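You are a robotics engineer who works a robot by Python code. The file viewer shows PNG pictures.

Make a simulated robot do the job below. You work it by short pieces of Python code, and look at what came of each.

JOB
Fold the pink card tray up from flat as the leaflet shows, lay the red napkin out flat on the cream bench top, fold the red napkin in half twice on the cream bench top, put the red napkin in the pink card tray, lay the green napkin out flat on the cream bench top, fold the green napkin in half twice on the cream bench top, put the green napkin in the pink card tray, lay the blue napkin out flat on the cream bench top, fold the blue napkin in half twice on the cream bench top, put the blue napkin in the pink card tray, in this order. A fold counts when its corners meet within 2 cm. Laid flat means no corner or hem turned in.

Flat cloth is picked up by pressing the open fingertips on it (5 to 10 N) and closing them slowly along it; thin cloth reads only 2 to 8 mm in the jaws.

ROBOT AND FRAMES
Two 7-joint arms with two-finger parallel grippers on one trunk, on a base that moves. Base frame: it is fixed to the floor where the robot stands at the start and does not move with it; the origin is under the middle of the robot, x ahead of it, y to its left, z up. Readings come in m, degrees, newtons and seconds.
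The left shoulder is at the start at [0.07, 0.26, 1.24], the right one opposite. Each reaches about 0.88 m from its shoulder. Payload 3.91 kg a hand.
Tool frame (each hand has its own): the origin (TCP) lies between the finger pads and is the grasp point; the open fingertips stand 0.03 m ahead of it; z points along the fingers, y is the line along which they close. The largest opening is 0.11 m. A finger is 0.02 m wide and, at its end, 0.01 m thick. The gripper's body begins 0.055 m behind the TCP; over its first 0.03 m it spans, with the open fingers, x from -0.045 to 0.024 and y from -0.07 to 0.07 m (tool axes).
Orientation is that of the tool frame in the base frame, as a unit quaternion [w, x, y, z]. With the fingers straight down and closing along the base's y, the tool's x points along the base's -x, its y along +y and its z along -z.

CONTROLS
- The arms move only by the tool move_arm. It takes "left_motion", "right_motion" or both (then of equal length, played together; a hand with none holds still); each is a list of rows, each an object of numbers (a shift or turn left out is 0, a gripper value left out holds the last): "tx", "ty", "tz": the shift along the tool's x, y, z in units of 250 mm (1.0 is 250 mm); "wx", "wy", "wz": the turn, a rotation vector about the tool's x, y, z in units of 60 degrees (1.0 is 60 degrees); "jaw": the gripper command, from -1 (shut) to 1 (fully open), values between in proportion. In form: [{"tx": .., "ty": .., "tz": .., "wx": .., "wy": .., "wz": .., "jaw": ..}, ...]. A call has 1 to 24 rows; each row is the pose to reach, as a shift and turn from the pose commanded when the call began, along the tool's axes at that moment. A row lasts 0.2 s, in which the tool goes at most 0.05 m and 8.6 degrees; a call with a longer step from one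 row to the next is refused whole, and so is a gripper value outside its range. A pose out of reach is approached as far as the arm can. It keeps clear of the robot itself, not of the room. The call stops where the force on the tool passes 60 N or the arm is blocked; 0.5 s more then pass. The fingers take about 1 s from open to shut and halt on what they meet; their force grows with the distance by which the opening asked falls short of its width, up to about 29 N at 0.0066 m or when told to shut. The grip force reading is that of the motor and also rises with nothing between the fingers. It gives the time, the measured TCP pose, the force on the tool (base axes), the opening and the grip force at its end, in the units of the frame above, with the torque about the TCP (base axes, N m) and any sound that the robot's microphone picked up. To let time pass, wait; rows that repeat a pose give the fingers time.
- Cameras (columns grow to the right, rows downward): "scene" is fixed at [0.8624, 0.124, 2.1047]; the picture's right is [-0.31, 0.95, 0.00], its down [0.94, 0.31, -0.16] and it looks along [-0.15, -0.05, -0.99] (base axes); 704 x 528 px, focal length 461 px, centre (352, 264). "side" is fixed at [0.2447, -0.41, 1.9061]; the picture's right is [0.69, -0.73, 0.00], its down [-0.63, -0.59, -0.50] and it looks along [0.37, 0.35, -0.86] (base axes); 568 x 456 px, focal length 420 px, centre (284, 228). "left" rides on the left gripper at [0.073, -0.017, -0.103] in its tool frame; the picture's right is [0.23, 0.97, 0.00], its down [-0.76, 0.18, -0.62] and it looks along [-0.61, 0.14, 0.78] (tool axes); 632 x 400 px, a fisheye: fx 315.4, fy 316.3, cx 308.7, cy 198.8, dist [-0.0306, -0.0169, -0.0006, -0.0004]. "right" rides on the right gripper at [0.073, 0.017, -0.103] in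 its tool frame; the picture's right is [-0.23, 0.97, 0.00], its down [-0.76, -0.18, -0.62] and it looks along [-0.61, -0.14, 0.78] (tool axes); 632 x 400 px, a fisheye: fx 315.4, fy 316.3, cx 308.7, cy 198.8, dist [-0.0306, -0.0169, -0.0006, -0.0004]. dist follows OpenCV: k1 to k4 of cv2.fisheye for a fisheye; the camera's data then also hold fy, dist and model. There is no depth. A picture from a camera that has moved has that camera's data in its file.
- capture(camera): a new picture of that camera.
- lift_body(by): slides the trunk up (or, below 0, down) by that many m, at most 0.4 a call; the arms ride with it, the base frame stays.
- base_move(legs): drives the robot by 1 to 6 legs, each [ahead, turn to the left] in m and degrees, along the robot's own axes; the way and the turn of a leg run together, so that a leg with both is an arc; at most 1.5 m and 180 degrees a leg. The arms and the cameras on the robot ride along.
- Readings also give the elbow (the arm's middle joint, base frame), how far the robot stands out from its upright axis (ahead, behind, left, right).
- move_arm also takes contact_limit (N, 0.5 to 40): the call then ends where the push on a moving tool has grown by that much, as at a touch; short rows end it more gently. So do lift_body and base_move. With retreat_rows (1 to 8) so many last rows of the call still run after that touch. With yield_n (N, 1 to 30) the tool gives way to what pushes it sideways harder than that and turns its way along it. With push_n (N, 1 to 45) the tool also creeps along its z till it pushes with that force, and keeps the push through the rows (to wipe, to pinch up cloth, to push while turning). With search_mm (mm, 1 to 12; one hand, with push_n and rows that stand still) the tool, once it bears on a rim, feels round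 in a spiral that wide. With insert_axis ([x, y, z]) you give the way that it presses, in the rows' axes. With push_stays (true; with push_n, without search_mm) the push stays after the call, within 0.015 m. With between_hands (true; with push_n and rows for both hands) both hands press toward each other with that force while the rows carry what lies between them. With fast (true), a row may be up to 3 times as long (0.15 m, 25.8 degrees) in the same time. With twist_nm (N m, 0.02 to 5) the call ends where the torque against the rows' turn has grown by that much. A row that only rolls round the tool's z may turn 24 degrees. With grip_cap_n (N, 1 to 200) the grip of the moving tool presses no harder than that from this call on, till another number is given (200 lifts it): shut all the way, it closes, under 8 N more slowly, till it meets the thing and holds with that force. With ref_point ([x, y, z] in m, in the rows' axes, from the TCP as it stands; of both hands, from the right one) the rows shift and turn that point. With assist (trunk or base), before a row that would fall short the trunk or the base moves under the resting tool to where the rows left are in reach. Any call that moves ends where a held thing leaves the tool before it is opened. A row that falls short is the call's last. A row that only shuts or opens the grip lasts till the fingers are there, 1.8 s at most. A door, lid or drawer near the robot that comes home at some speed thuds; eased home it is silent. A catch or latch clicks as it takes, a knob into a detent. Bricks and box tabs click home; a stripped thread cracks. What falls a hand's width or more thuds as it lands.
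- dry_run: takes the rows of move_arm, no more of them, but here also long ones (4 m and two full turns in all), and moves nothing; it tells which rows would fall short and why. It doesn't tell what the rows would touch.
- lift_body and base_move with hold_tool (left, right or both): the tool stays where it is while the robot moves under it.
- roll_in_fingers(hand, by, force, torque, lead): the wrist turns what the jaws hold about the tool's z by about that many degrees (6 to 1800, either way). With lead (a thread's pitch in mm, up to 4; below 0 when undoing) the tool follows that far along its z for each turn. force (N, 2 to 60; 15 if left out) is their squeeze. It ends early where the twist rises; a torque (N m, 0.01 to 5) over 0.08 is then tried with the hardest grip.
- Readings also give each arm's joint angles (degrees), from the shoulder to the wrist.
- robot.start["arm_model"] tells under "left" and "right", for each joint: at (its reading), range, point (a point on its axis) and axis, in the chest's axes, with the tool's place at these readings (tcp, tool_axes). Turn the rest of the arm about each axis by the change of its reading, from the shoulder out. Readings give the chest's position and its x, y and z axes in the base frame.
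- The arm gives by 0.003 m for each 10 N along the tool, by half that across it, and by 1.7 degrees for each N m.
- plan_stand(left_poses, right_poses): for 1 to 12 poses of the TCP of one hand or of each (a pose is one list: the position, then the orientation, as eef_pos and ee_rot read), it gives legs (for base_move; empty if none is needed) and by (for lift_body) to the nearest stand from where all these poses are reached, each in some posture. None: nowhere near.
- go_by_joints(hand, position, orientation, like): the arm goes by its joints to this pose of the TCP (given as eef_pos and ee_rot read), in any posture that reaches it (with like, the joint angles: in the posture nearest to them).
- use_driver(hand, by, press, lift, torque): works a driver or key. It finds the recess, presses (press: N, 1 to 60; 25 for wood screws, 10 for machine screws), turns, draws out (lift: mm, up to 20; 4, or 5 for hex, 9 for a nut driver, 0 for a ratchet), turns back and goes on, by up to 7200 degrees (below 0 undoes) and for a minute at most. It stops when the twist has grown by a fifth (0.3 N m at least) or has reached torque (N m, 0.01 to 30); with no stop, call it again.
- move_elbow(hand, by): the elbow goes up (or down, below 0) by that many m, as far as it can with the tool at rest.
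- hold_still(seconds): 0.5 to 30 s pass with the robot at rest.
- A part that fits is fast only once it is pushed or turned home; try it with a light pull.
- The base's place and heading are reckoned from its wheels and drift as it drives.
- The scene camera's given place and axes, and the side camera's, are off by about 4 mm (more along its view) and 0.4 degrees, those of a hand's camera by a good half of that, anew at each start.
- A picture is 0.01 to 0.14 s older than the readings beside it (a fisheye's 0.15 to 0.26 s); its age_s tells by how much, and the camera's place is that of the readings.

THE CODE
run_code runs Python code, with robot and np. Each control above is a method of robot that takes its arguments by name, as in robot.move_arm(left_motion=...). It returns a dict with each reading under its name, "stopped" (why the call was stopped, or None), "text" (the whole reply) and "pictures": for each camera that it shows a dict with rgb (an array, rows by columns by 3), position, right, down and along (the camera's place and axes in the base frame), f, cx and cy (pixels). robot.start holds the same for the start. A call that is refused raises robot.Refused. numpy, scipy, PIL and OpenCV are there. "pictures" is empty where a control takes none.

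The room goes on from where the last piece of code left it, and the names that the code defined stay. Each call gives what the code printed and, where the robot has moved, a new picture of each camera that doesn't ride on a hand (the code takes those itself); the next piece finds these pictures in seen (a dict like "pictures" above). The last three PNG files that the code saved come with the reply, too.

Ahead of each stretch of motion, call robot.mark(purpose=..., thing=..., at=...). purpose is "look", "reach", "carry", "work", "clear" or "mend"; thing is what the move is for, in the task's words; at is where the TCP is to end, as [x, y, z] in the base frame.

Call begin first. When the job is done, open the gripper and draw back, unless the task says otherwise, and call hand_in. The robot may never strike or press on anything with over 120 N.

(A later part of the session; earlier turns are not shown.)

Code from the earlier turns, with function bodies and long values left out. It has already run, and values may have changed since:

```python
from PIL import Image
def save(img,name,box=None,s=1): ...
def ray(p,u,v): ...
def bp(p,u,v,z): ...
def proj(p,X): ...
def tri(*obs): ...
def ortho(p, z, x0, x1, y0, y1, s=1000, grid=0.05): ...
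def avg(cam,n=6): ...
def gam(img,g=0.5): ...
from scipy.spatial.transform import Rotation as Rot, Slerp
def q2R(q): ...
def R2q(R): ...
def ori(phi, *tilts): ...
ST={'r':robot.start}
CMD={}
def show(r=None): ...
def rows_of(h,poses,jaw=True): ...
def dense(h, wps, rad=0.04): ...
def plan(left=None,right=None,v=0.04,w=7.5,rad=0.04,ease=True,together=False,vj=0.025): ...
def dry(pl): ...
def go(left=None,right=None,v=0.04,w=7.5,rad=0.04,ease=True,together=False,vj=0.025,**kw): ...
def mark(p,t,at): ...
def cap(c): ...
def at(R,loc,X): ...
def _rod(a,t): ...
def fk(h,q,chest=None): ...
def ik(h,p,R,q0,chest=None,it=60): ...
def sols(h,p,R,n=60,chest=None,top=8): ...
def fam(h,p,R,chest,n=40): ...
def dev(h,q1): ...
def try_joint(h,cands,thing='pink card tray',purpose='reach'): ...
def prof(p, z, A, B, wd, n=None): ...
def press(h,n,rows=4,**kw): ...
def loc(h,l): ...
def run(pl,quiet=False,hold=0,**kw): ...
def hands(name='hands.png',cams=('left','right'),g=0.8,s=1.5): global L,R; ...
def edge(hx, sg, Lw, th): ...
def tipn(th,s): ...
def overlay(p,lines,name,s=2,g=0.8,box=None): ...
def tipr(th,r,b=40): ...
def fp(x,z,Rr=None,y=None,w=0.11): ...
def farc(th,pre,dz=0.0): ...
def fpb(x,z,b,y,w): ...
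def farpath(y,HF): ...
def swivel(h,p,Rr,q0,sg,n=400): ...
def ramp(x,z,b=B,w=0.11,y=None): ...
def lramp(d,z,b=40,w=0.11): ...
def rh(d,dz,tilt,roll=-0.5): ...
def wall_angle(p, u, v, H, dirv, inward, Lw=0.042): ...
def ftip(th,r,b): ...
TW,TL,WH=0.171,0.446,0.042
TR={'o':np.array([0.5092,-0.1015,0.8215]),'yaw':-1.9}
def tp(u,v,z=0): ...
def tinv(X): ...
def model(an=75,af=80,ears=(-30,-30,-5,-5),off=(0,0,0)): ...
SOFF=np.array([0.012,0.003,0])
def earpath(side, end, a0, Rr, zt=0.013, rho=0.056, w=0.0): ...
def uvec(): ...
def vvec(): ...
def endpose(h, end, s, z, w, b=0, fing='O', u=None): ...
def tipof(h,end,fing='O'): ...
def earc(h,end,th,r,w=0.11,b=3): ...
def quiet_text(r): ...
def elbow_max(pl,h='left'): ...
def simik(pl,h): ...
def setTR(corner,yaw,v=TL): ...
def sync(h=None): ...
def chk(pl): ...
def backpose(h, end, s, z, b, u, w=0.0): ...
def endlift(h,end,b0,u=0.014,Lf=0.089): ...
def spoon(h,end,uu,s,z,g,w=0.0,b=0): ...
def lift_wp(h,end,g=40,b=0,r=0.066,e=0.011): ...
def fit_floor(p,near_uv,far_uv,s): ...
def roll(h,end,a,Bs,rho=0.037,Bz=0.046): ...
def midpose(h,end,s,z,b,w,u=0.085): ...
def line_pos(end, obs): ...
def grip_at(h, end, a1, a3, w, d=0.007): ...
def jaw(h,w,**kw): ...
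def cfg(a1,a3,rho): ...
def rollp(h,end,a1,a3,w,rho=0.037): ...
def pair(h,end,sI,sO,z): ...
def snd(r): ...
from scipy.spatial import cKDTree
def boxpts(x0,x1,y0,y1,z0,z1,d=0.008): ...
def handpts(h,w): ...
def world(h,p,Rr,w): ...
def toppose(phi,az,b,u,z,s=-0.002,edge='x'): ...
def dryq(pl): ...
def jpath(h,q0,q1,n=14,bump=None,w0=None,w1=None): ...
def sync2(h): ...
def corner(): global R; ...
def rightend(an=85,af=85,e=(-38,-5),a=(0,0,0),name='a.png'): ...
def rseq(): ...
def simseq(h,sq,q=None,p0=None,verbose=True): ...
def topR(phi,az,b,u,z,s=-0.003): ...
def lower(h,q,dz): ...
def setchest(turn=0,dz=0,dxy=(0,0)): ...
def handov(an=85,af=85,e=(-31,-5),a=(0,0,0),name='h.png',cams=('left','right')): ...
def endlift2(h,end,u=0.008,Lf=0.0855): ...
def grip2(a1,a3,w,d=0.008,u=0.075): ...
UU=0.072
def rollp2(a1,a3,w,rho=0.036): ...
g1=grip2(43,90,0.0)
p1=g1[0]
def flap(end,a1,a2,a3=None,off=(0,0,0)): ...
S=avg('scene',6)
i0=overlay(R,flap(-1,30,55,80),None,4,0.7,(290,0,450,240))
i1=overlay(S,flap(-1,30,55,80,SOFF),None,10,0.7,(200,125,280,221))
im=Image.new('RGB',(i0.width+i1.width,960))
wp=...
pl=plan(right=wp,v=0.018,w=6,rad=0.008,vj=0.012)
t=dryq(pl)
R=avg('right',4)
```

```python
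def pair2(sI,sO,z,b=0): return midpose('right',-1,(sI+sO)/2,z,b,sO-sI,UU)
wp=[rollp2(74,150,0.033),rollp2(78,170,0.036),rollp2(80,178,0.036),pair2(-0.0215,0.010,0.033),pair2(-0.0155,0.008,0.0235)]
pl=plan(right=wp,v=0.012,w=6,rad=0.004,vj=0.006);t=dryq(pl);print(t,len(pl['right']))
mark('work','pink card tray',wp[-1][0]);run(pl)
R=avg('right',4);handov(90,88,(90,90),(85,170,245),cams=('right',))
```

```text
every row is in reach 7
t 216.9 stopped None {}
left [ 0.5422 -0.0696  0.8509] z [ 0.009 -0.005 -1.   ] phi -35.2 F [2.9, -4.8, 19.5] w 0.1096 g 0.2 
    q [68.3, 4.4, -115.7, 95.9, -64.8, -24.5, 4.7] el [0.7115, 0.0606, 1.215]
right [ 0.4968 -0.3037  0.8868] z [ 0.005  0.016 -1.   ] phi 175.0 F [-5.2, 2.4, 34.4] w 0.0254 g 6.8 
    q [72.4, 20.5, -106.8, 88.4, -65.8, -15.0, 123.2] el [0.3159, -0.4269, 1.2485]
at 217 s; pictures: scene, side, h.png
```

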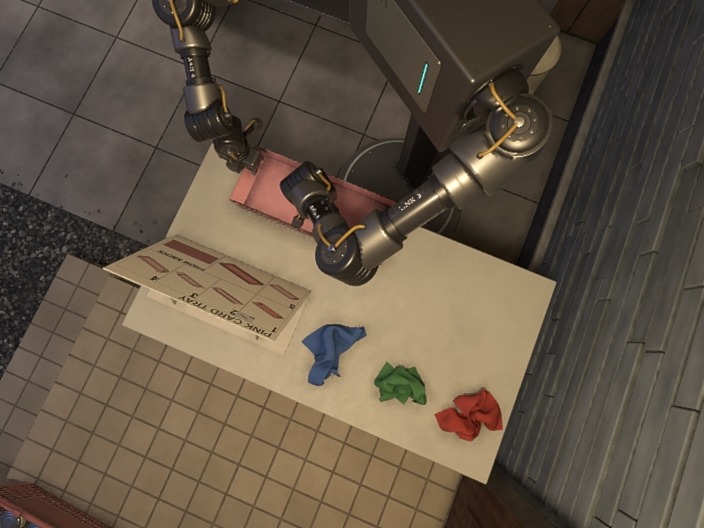

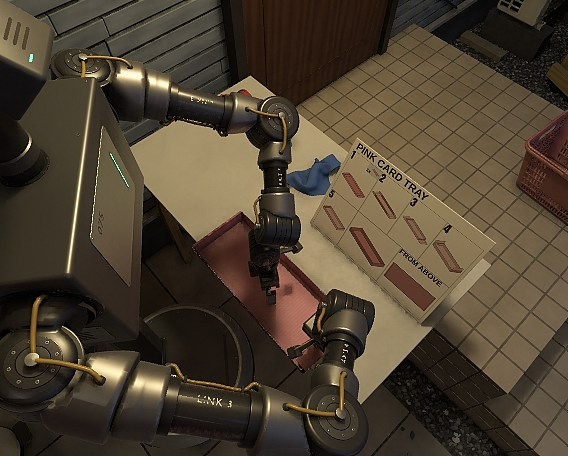

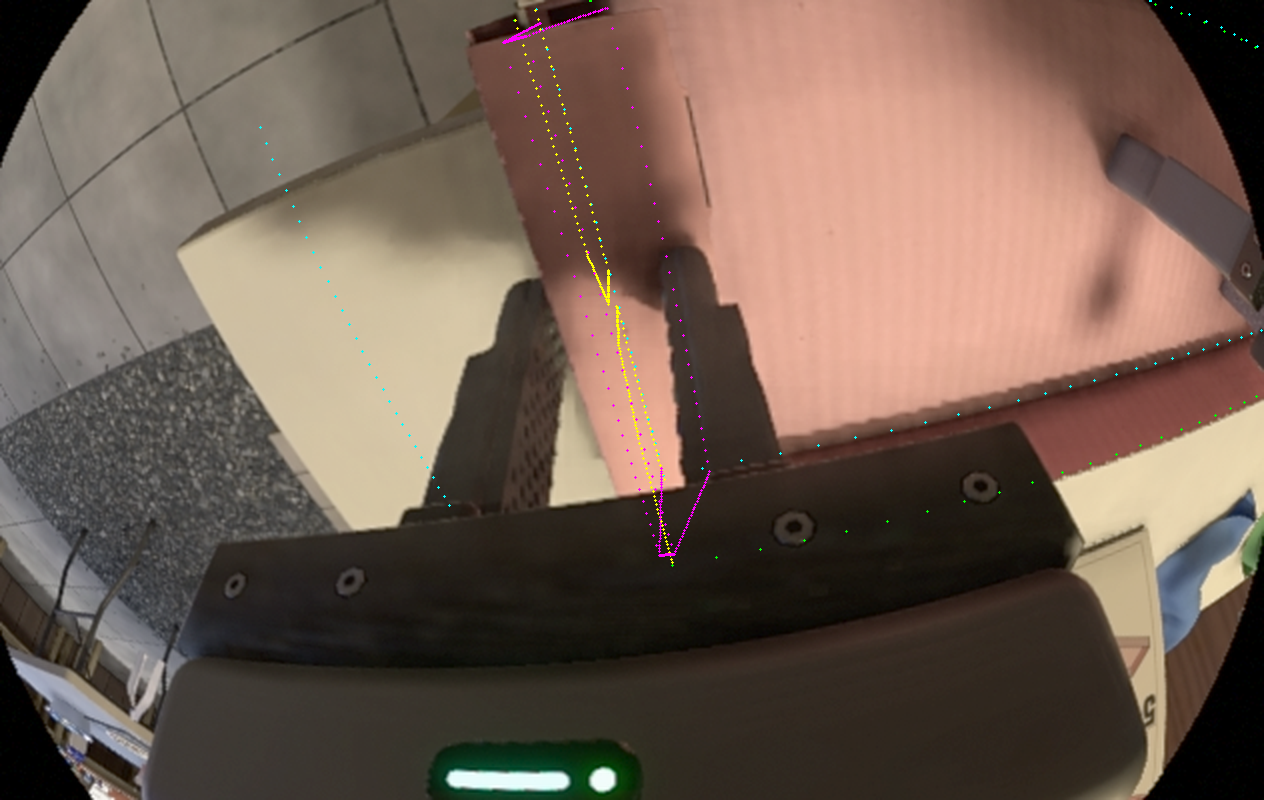

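```python
print(tipof('right',-1,'O'),tipof('right',-1,'I'))
wp=[pair2(-0.018,0.008,0.035),pair2(-0.023,0.002,0.036),pair2(-0.019,0.002,0.029)]
pl=plan(right=wp,v=0.008,w=6,rad=0.002,vj=0.006)
mark('work','pink card tray',wp[-1][0]);run(pl);print(tipof('right',-1,'O'),tipof('right',-1,'I'))
R=avg('right',4);handov(90,88,(90,90),(89,160,230),cams=('right',))
```

```text
[0.0717 0.0081 0.0351] [ 0.0716 -0.0173  0.0355]
  >> stopped in row 5 (right hand): the held thing left the tool; the commanded pose is now the measured one
t 219.1 stopped stopped in row 5 (right hand): the held thing left the tool; the commanded pose is now the measured one {}
left [ 0.5423 -0.0697  0.8509] z [ 0.003 -0.003 -1.   ] phi -35.3 F [2.2, 0.6, 21.1] w 0.1096 g 0.1 
    q [68.4, 4.4, -115.6, 96.3, -65.1, -24.5, 5.0] el [0.7095, 0.0659, 1.212]
right [ 0.4949 -0.3     0.8817] z [ 0.008  0.002 -1.   ] phi 175.0 F [0.1, 0.6, 2.2] w 0.0217 g 0.8 
    q [71.7, 20.2, -106.9, 89.0, -65.9, -16.8, 123.9] el [0.3185, -0.4257, 1.2435]
[0.0696 0.0031 0.0302] [ 0.0696 -0.0186  0.0302]
at 219 s; pictures: scene, side, h.png
```

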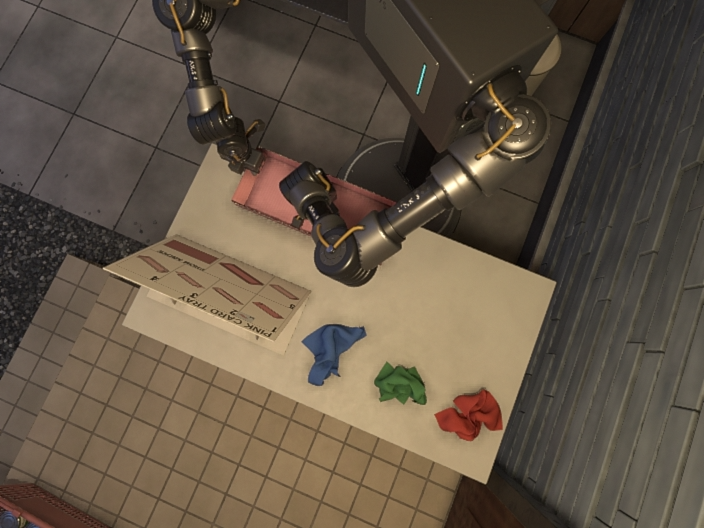

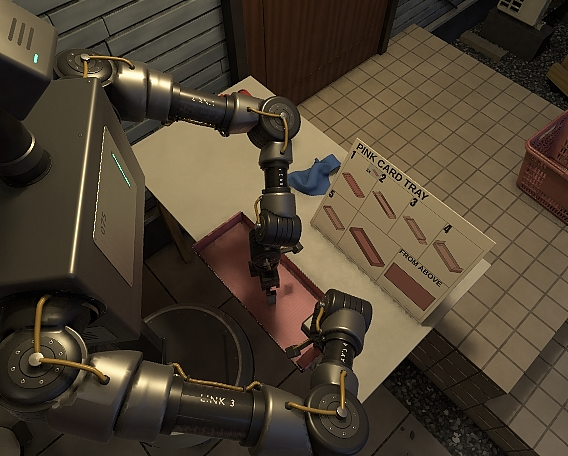

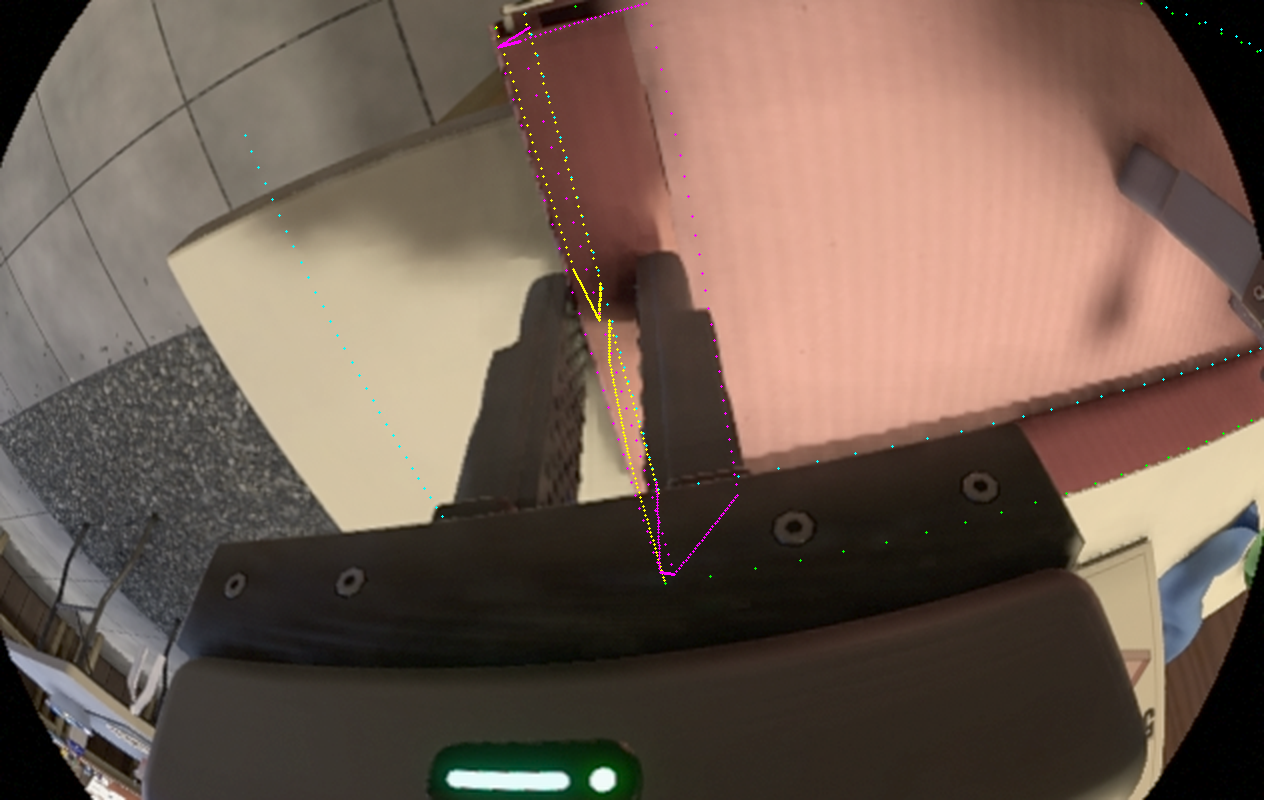

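```python
CMD['right'][2]=0.0217
wp=[pair2(-0.0145,0.0025,0.02),pair2(-0.0115,0.003,0.011,-2),pair2(-0.0095,0.0047,0.0035,-4)]
pl=plan(right=wp,v=0.008,w=3,rad=0.003,vj=0.004)
mark('work','pink card tray',wp[-1][0]);run(pl);print(tipof('right',-1,'O'),tipof('right',-1,'I'))
R=avg('right',4);handov(90,88,(90,90),(90,170,264),cams=('right',))
Rt=cKDTree(world('right',np.array(ST['r']['right_eef_pos']),q2R(ST['r']['right_ee_rot']),0.015))
sync2('left');print(CMD['left'])
for az,b,dphi,u in ((50,55,-90,0.148),(55,55,-90,0.148),(45,50,-90,0.148)):
    f=topR(az+TR['yaw']+dphi,az,b,u,0.056)
    pL,RL,_=CMD['left'];sl=Slerp([0,1],Rot.concatenate([RL,f[1]]))
    wl=[(pL+[0,0,0.02],None,0.1),(pL+[0.02,-0.04,0.06],sl(0.3),0.05),(f[0]+[0.012,0.06,0.012],f[1],0.0),f]
    pll=plan(left=wl)
    print(simik(pll,'left')[1],min(Rt.query(world('left',*x))[0].min() for x in pll['left']),Rt.query(world('left',*topR(az+TR['yaw']+dphi,az,b,u,0.043)))[0].min(),[round(world('left',*x)[:,2].min()-0.8215,3) for x in pll['left']],dryq(pll))
```

```text
t 220.8 stopped None {}
left [ 0.5422 -0.0699  0.8509] z [ 0.003 -0.003 -1.   ] phi -35.3 F [1.9, 0.2, 18.1] w 0.1096 g 0.1 
    q [68.4, 4.3, -115.6, 96.3, -65.1, -24.4, 5.1] el [0.7131, 0.062, 1.2121]
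right [ 0.4991 -0.3023  0.8547] z [-0.009 -0.068 -0.998] phi 174.9 F [1.8, 4.4, -0.5] w 0.0151 g 2.9 
    q [69.5, 16.9, -108.8, 83.9, -65.5, -20.0, 123.2] el [0.3331, -0.4057, 1.2258]
[0.0737 0.0038 0.0038] [ 0.0736 -0.0112  0.0028]
[array([ 0.5419, -0.0699,  0.8455]), Rotation.from_matrix(array([[ 0.8159, -0.5782,  0.002 ],
                            [-0.5782, -0.8159, -0.0037],
                            [ 0.0038,  0.0019, -1.    ]])), 0.11]
[  62.    3. -102.   51.  -25.   28.  -44.] 0.010731391483283672 0.010658428278906359 [np.float64(0.013), np.float64(0.023), np.float64(0.035), np.float64(0.043), np.float64(0.046), np.float64(0.049), np.float64(0.053), np.float64(0.058), np.float64(0.063), np.float64(0.061), np.float64(0.056), np.float64(0.054)] every row is in reach
[  61.    6. -100.   57.  -22.   20.  -40.] 0.0073984963263972105 0.007050752018112252 [np.float64(0.013), np.float64(0.023), np.float64(0.035), np.float64(0.043), np.float64(0.046), np.float64(0.049), np.float64(0.053), np.float64(0.058), np.float64(0.063), np.float64(0.061), np.float64(0.056), np.float64(0.054)] every row is in reach
[  65.   -1. -105.   46.  -31.   31.  -46.] 0.009738528419082827 0.010247263573964622 [np.float64(0.014), np.float64(0.025), np.float64(0.039), np.float64(0.045), np.float64(0.048), np.float64(0.052), np.float64(0.057), np.float64(0.062), np.float64(0.062), np.float64(0.057), np.float64(0.054)] every row is in reach
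at 221 s; pictures: scene, side, h.png
```

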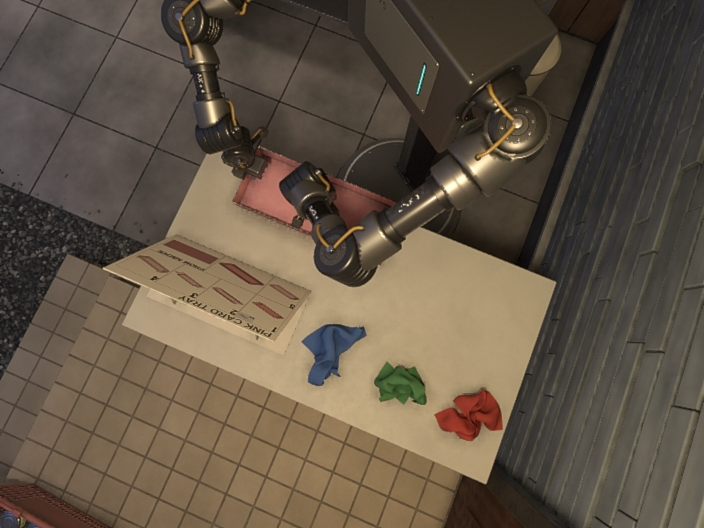

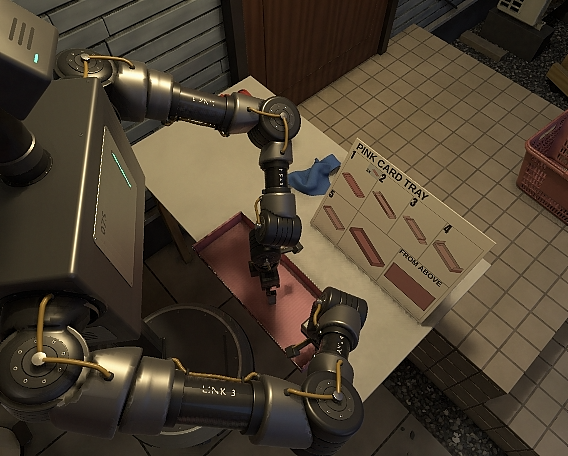

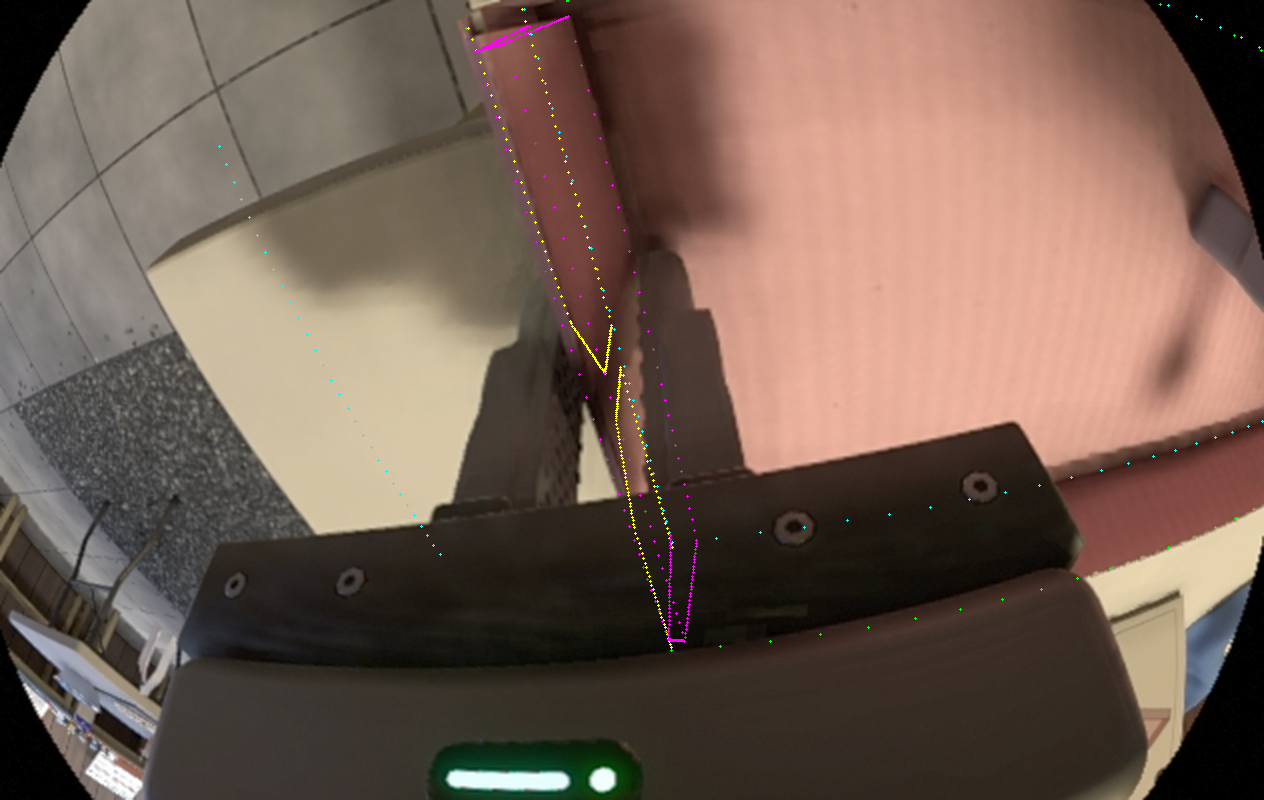

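```python
az,b,u=48,55,0.149
f=topR(az+TR['yaw']-90,az,b,u,0.054)
pL,RL,_=CMD['left'];sl=Slerp([0,1],Rot.concatenate([RL,f[1]]))
wl=[(pL+[0,0,0.025],None,0.1),(pL+[0.015,-0.04,0.07],sl(0.3),0.045),(f[0]+[0.014,0.06,0.014],f[1],0.0),f]
pll=plan(left=wl);cl=min(Rt.query(world('left',*x))[0].min() for x in pll['left']);t=dryq(pll);print(cl,t)
if cl>0.009 and 'every row' in t:
    mark('reach','pink card tray',f[0]);run(pll);sync('left')
    L=avg('left',4);R=avg('right',4);handov(90,88,(90,90),(90,150,262))
```

```text
0.013187861116212346 every row is in reach
t 224.0 stopped None {}
left [ 0.5899 -0.2972  0.897 ] z [-0.599 -0.557 -0.575] phi -47.0 F [0.1, 0.0, 0.1] w 0.0 g 22.5 
    q [61.7, 1.6, -101.4, 47.2, -27.1, 30.7, -46.8] el [0.6869, 0.0589, 1.1844]
right [ 0.499  -0.3042  0.8535] z [-0.009 -0.07  -0.998] phi 174.8 F [0.2, -0.9, 0.1] w 0.0149 g 2.4 
    q [69.5, 17.0, -108.9, 83.8, -65.6, -20.1, 123.2] el [0.3319, -0.4057, 1.2282]
at 224 s; pictures: scene, side, h.png
```

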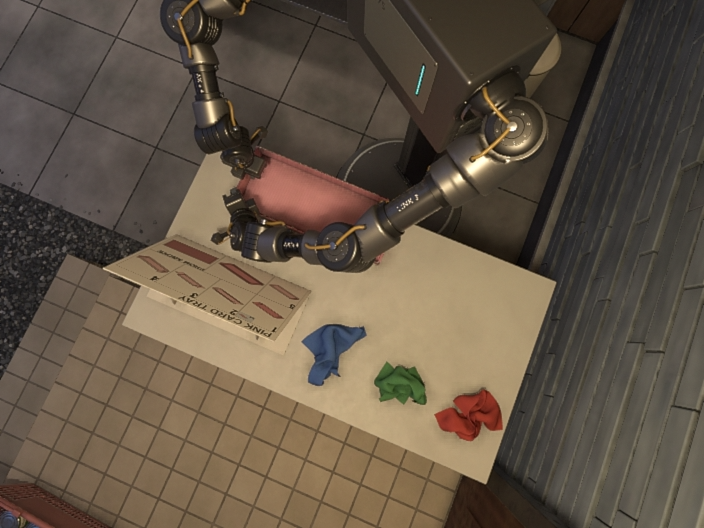

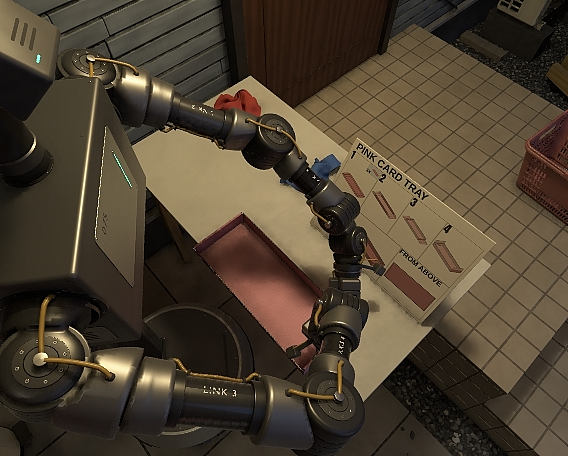

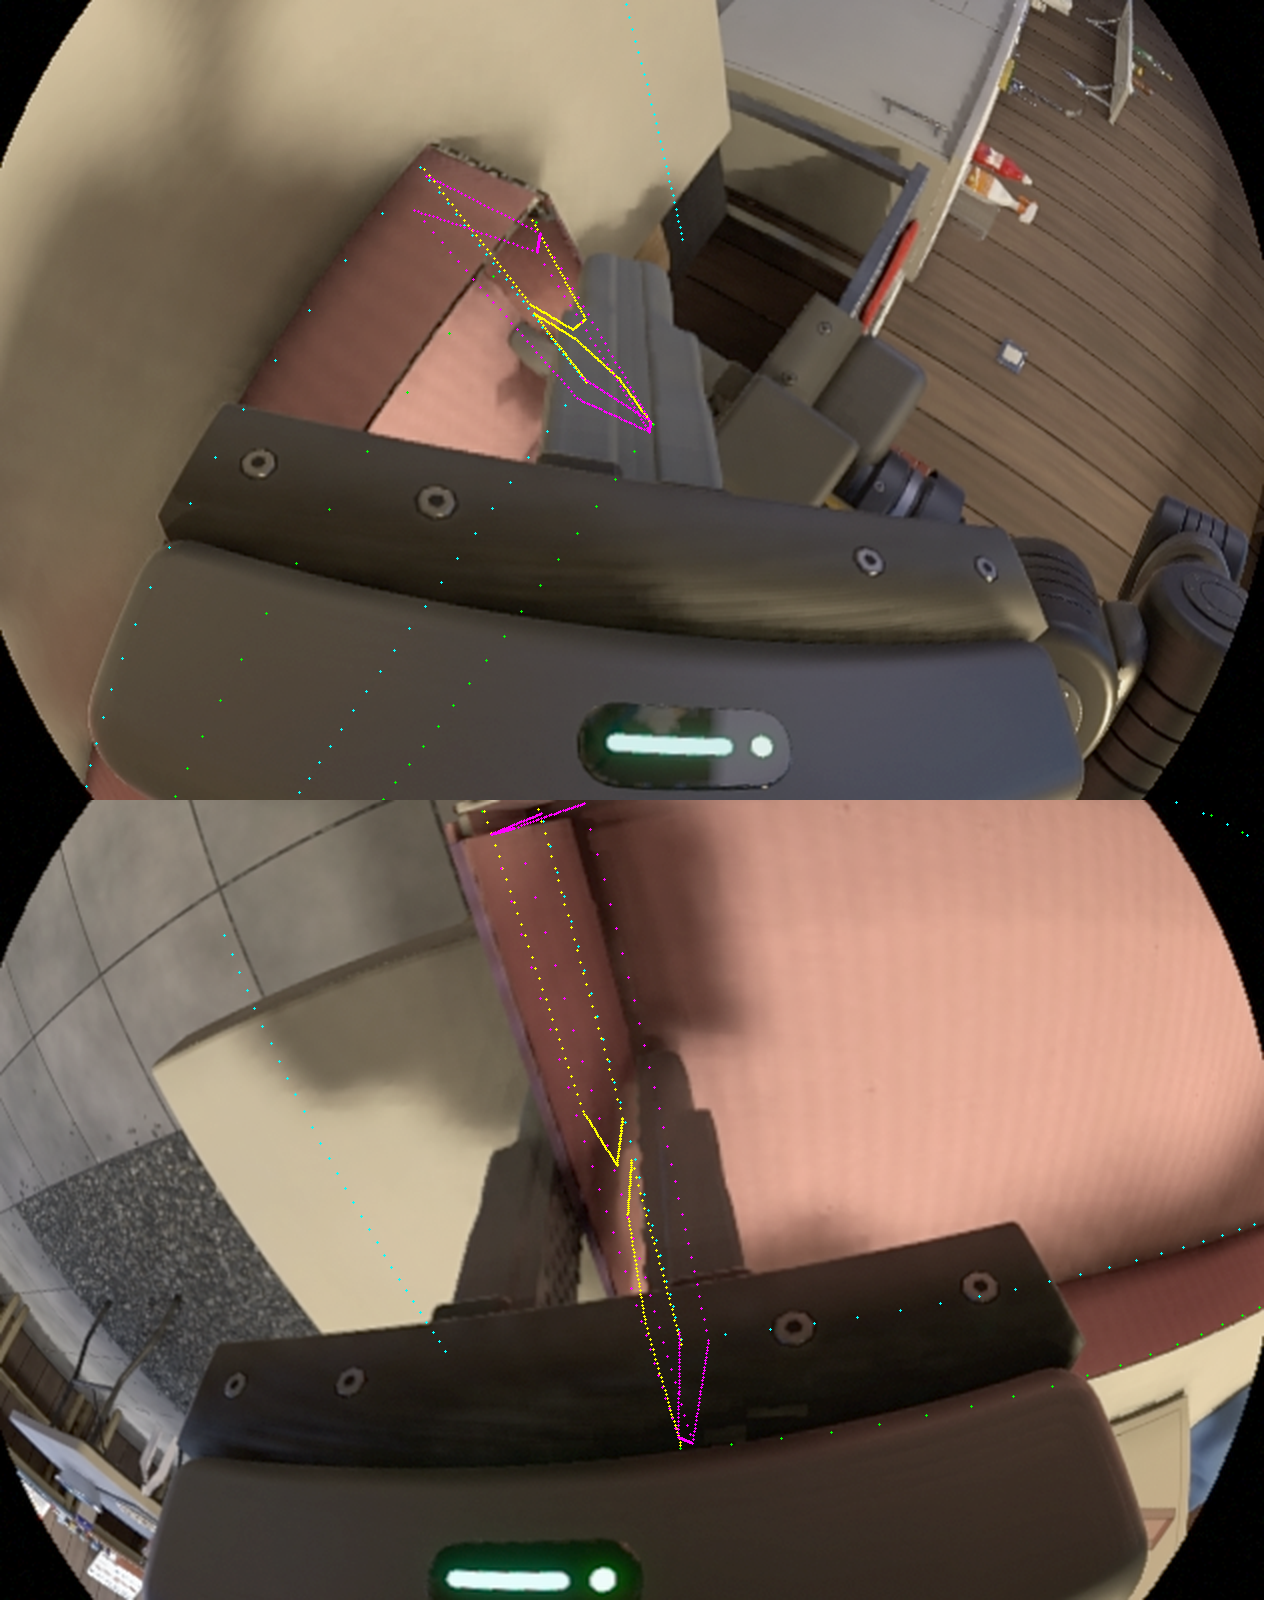

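```python
save(gam(L['rgb'],0.7),'a.png',(200,50,350,180),7)
for px in ((432,147),(543,193),(580,258),(532,208),(575,270)): print(px,tinv(bp(L,px[0]/2,px[1]/2,0.8215+(0 if px[0]<440 else 0.043))))
print([tinv(loc('left',l)).round(4) for l in ([0.009,0.008,0.03],[-0.009,0.008,0.03],[0.009,-0.008,0.03],[-0.009,-0.008,0.03])],tipof('right',-1,'O'),tipof('right',-1,'I'))
```

```text
(432, 147) [ 0.1728 -0.0059  0.    ]
(543, 193) [ 0.1788 -0.0044  0.043 ]
(580, 258) [ 0.1492 -0.0051  0.043 ]
(532, 208) [ 0.1785 -0.0003  0.043 ]
(575, 270) [ 0.1475 -0.0022  0.043 ]
[array([ 0.151 , -0.0087,  0.0648]), array([0.1375, 0.0033, 0.0648]), array([ 0.1571, -0.0018,  0.0517]), array([0.1436, 0.0102, 0.0517])] [0.0737 0.0057 0.0026] [ 0.0737 -0.0092  0.0016]
at 224 s; pictures: a.png
```

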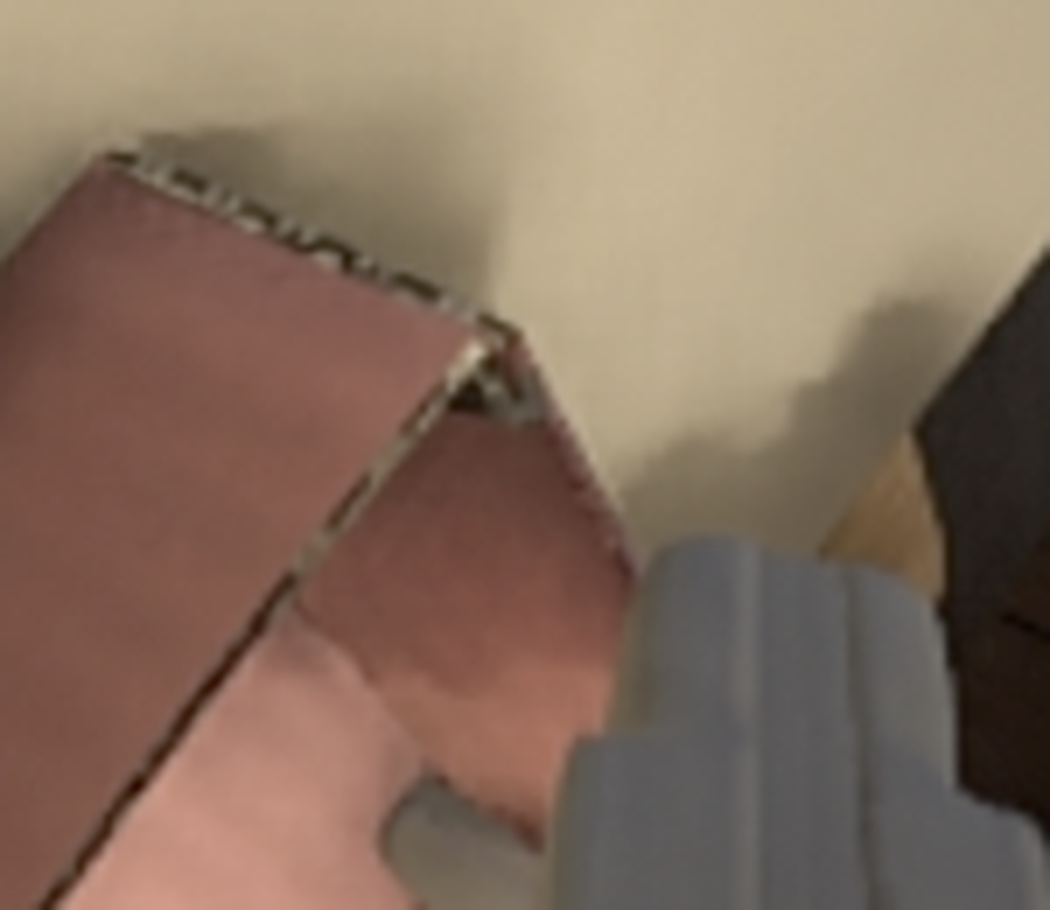

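```python
mark('work','pink card tray',CMD['left'][0]-0.006*vvec()+[0,0,-0.009])
run(plan(left=[(CMD['left'][0]-0.006*vvec()+[0,0,-0.002],None,0.0)],v=0.01),quiet=True)
dnL=[float(x) for x in CMD['left'][1].inv().apply([0,0,-1])]
r=press('left',20,rows=6,insert_axis=dnL,push_stays=True);print(snd(r));show();print(tinv(loc('left',[0,-0.008,0.03])),tipof('right',-1,'O'),tipof('right',-1,'I'))
L=avg('left',4);save(gam(L['rgb'],0.7),'b.png',(200,50,350,180),5)
pR,RR_,_=CMD['right'];w0=0.0142
rows=[(pR-vvec()*0.0028*min(1,(i+1)/8),RR_,w0-(i+1)*0.001) for i in range(8)]
r=run({'right':rows});print(snd(r),ST['r']['right_wrist_torque'],tipof('right',-1,'O'),tipof('right',-1,'I'),tinv(loc('left',[0,-0.008,0.03])))
L=avg('left',4);save(gam(L['rgb'],0.7),'a.png',(200,50,350,180),5)
R=avg('right',4);save(gam(R['rgb'],0.6),'c.png',(200,0,380,180),5)
```

```text
>> stops so far: 2, the hardest at 84 N
[]
t 226.2 stopped None {}
left [ 0.5904 -0.3032  0.8901] z [-0.604 -0.566 -0.561] phi -46.9 F [0.8, 3.3, 19.0] w 0.0 g 22.4 
    q [60.9, -1.0, -102.4, 41.4, -26.0, 34.5, -47.7] el [0.6721, 0.0451, 1.1759]
right [ 0.4987 -0.3039  0.8535] z [-0.009 -0.074 -0.997] phi 174.9 F [1.7, -2.3, 0.3] w 0.015 g 2.5 
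    q [69.5, 17.0, -108.9, 83.5, -65.4, -20.1, 123.0] el [0.3295, -0.4045, 1.2268]
[ 0.1512 -0.0022  0.0452] [0.0734 0.0056 0.0026] [ 0.0734 -0.0094  0.0015]
t 228.8 stopped None {}
left [ 0.5906 -0.3023  0.8876] z [-0.606 -0.563 -0.562] phi -47.1 F [0.3, 7.5, 20.5] w 0.0 g 22.2 
    q [60.8, -1.2, -102.6, 40.8, -26.0, 35.0, -47.7] el [0.6686, 0.044, 1.1747]
right [ 0.4982 -0.3077  0.8548] z [-0.003 -0.064 -0.998] phi 174.8 F [3.1, -3.5, -0.1] w 0.0076 g 10.4 
    q [69.4, 17.7, -108.7, 83.6, -64.9, -19.8, 122.2] el [0.3275, -0.4074, 1.2268]
[] [0.34, -0.01, -0.08] [0.0734 0.0054 0.0036] [ 0.0734 -0.0021  0.0031] [ 0.1513 -0.0012  0.0426]
at 229 s; pictures: scene, side, b.png, a.png, c.png
```

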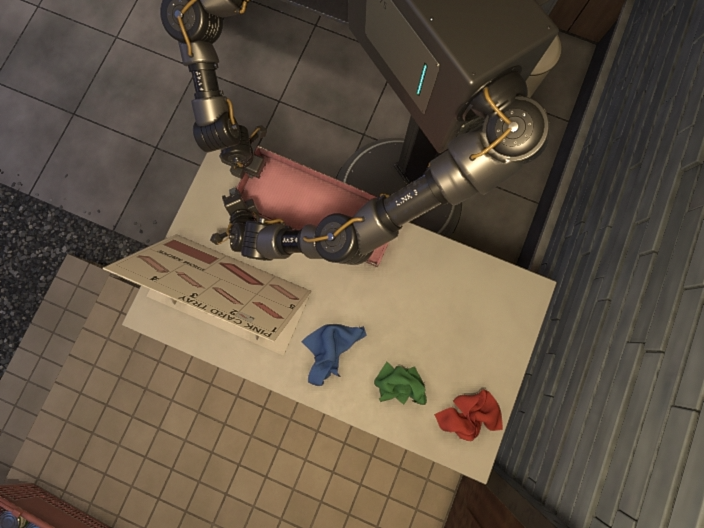

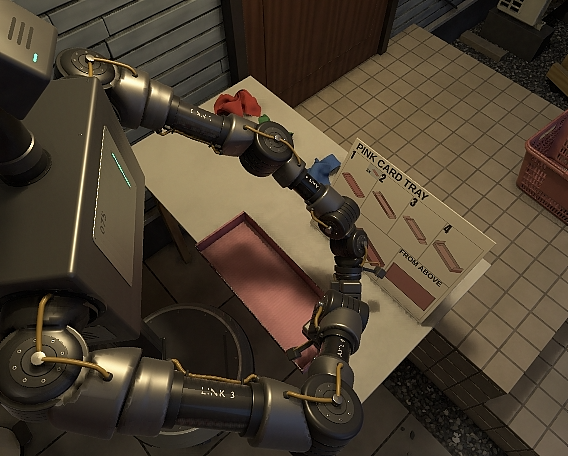

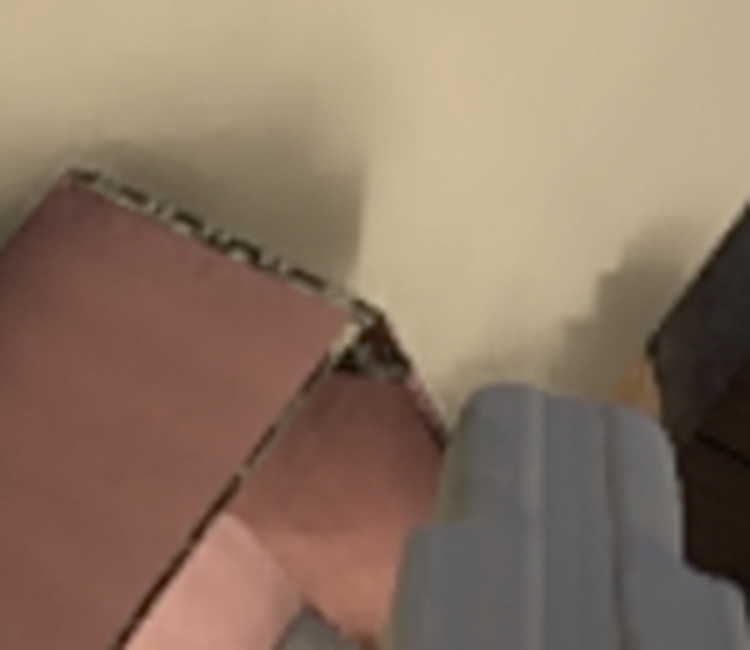

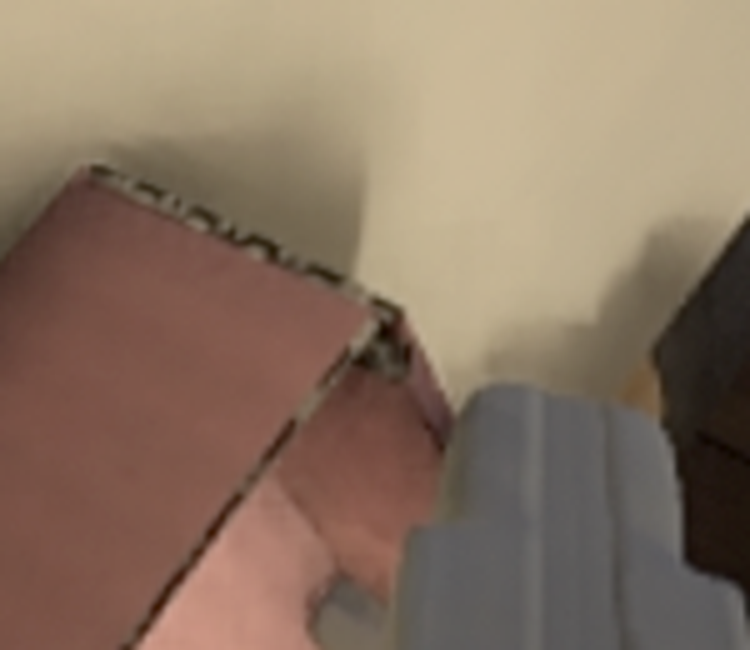

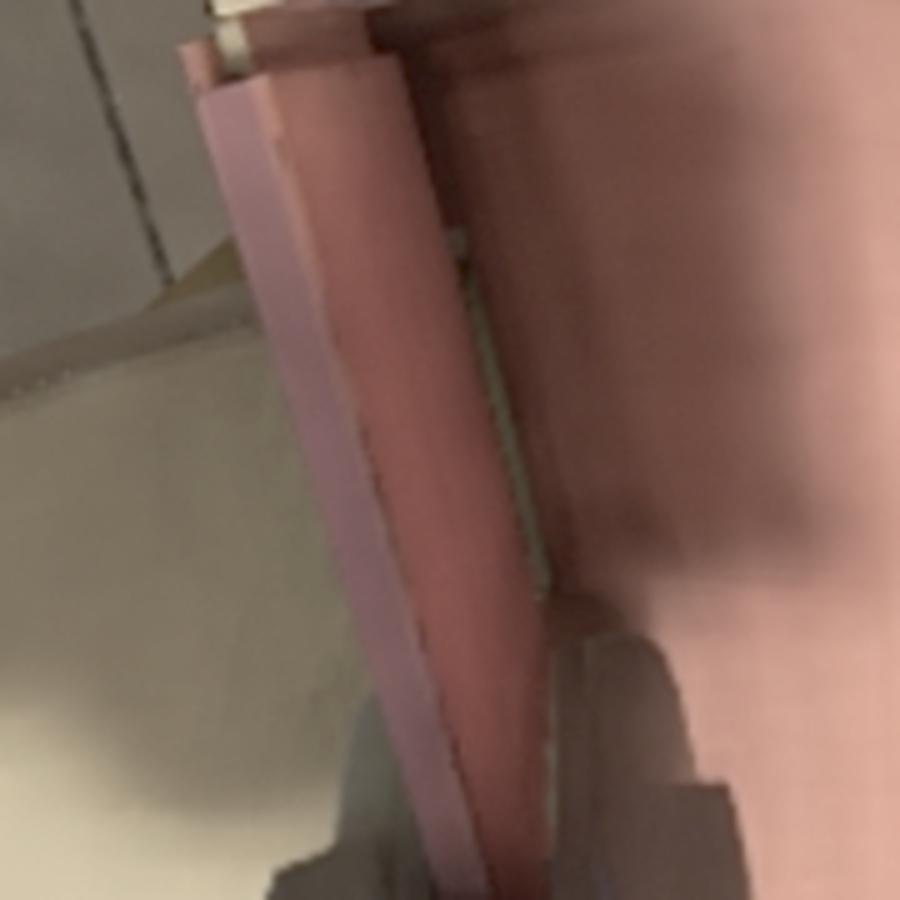

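```python
mark('work','pink card tray',CMD['right'][0]+[0,0,-0.003])
r=run({'right':[(CMD['right'][0]+[0,0,-0.001*i],CMD['right'][1],0.0) for i in (1,2,3,3)]},grip_cap_n=4);print(snd(r),ST['r']['right_wrist_torque'],tipof('right',-1,'O'),tipof('right',-1,'I'),tinv(loc('left',[0,-0.008,0.03])))
R=avg('right',4);save(gam(R['rgb'],0.6),'c.png',(200,0,380,180),5)
```

```text
t 229.7 stopped None {}
left [ 0.5905 -0.3023  0.8876] z [-0.606 -0.563 -0.562] phi -47.1 F [0.1, 5.2, 19.3] w 0.0 g 22.2 
    q [60.8, -1.3, -102.7, 40.6, -26.0, 35.0, -47.7] el [0.6686, 0.044, 1.1747]
right [ 0.4982 -0.3077  0.8547] z [-0.001 -0.064 -0.998] phi 174.8 F [0.2, -2.8, 8.3] w 0.0076 g 11.0 
    q [69.4, 17.6, -108.6, 83.5, -64.8, -19.8, 122.1] el [0.3275, -0.4074, 1.2268]
[] [0.36, 0.03, -0.09] [0.0735 0.0054 0.0035] [ 0.0735 -0.0021  0.003 ] [ 0.1512 -0.0012  0.0426]
at 230 s; pictures: scene, side, c.png
```

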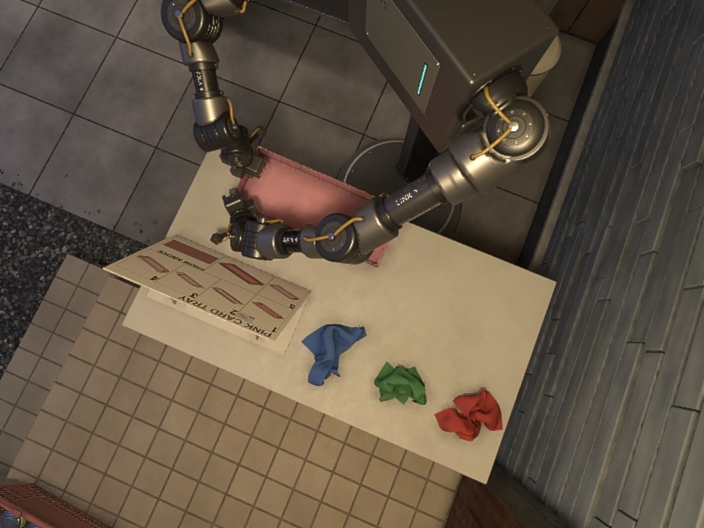

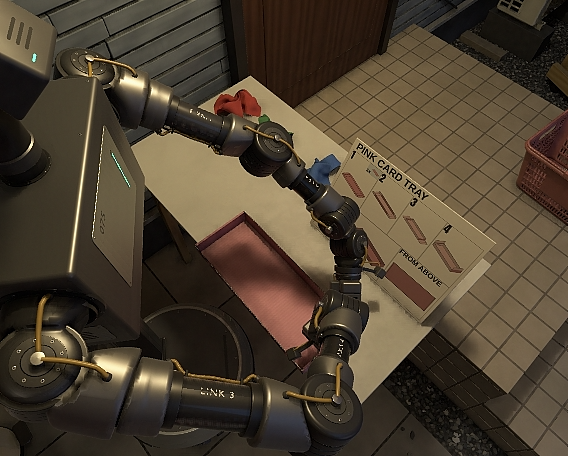

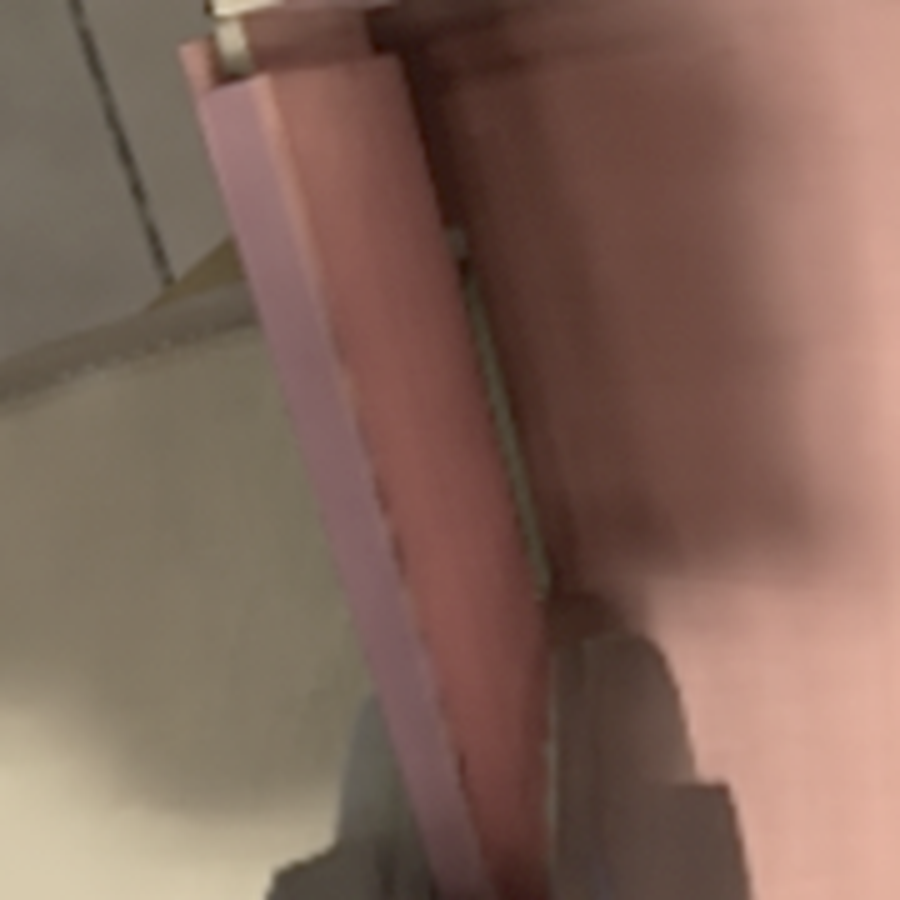

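```python
mark('work','pink card tray',ST['r']['right_eef_pos'])
p=CMD['right'][0]+[0,0,0.002]
r=run({'right':[(p+0.0005*i*vvec(),CMD['right'][1],0.0107) for i in (1,2,2)]},grip_cap_n=200);print(snd(r),ST['r']['right_wrist_torque'],tipof('right',-1,'O'),tipof('right',-1,'I'),tinv(loc('left',[0,-0.008,0.03])))
R=avg('right',4);save(gam(R['rgb'],0.6),'c.png',(200,0,380,180),5)
```

```text
t 230.9 stopped None {}
left [ 0.5904 -0.3027  0.8861] z [-0.604 -0.566 -0.561] phi -46.9 F [0.7, 4.1, 18.4] w 0.0 g 22.8 
    q [60.7, -1.3, -102.7, 40.6, -25.9, 34.9, -47.8] el [0.671, 0.0455, 1.1738]
right [ 0.4982 -0.3062  0.8534] z [-0.009 -0.07  -0.998] phi 174.6 F [-0.7, -4.8, 0.4] w 0.011 g 2.2 
    q [69.3, 17.2, -108.7, 83.3, -65.3, -19.9, 122.6] el [0.3301, -0.4035, 1.2263]
[] [0.08, 0.01, -0.01] [0.0731 0.0058 0.0024] [ 0.0731 -0.0051  0.0016] [ 0.1512 -0.0017  0.0412]
at 231 s; pictures: scene, side, c.png
```

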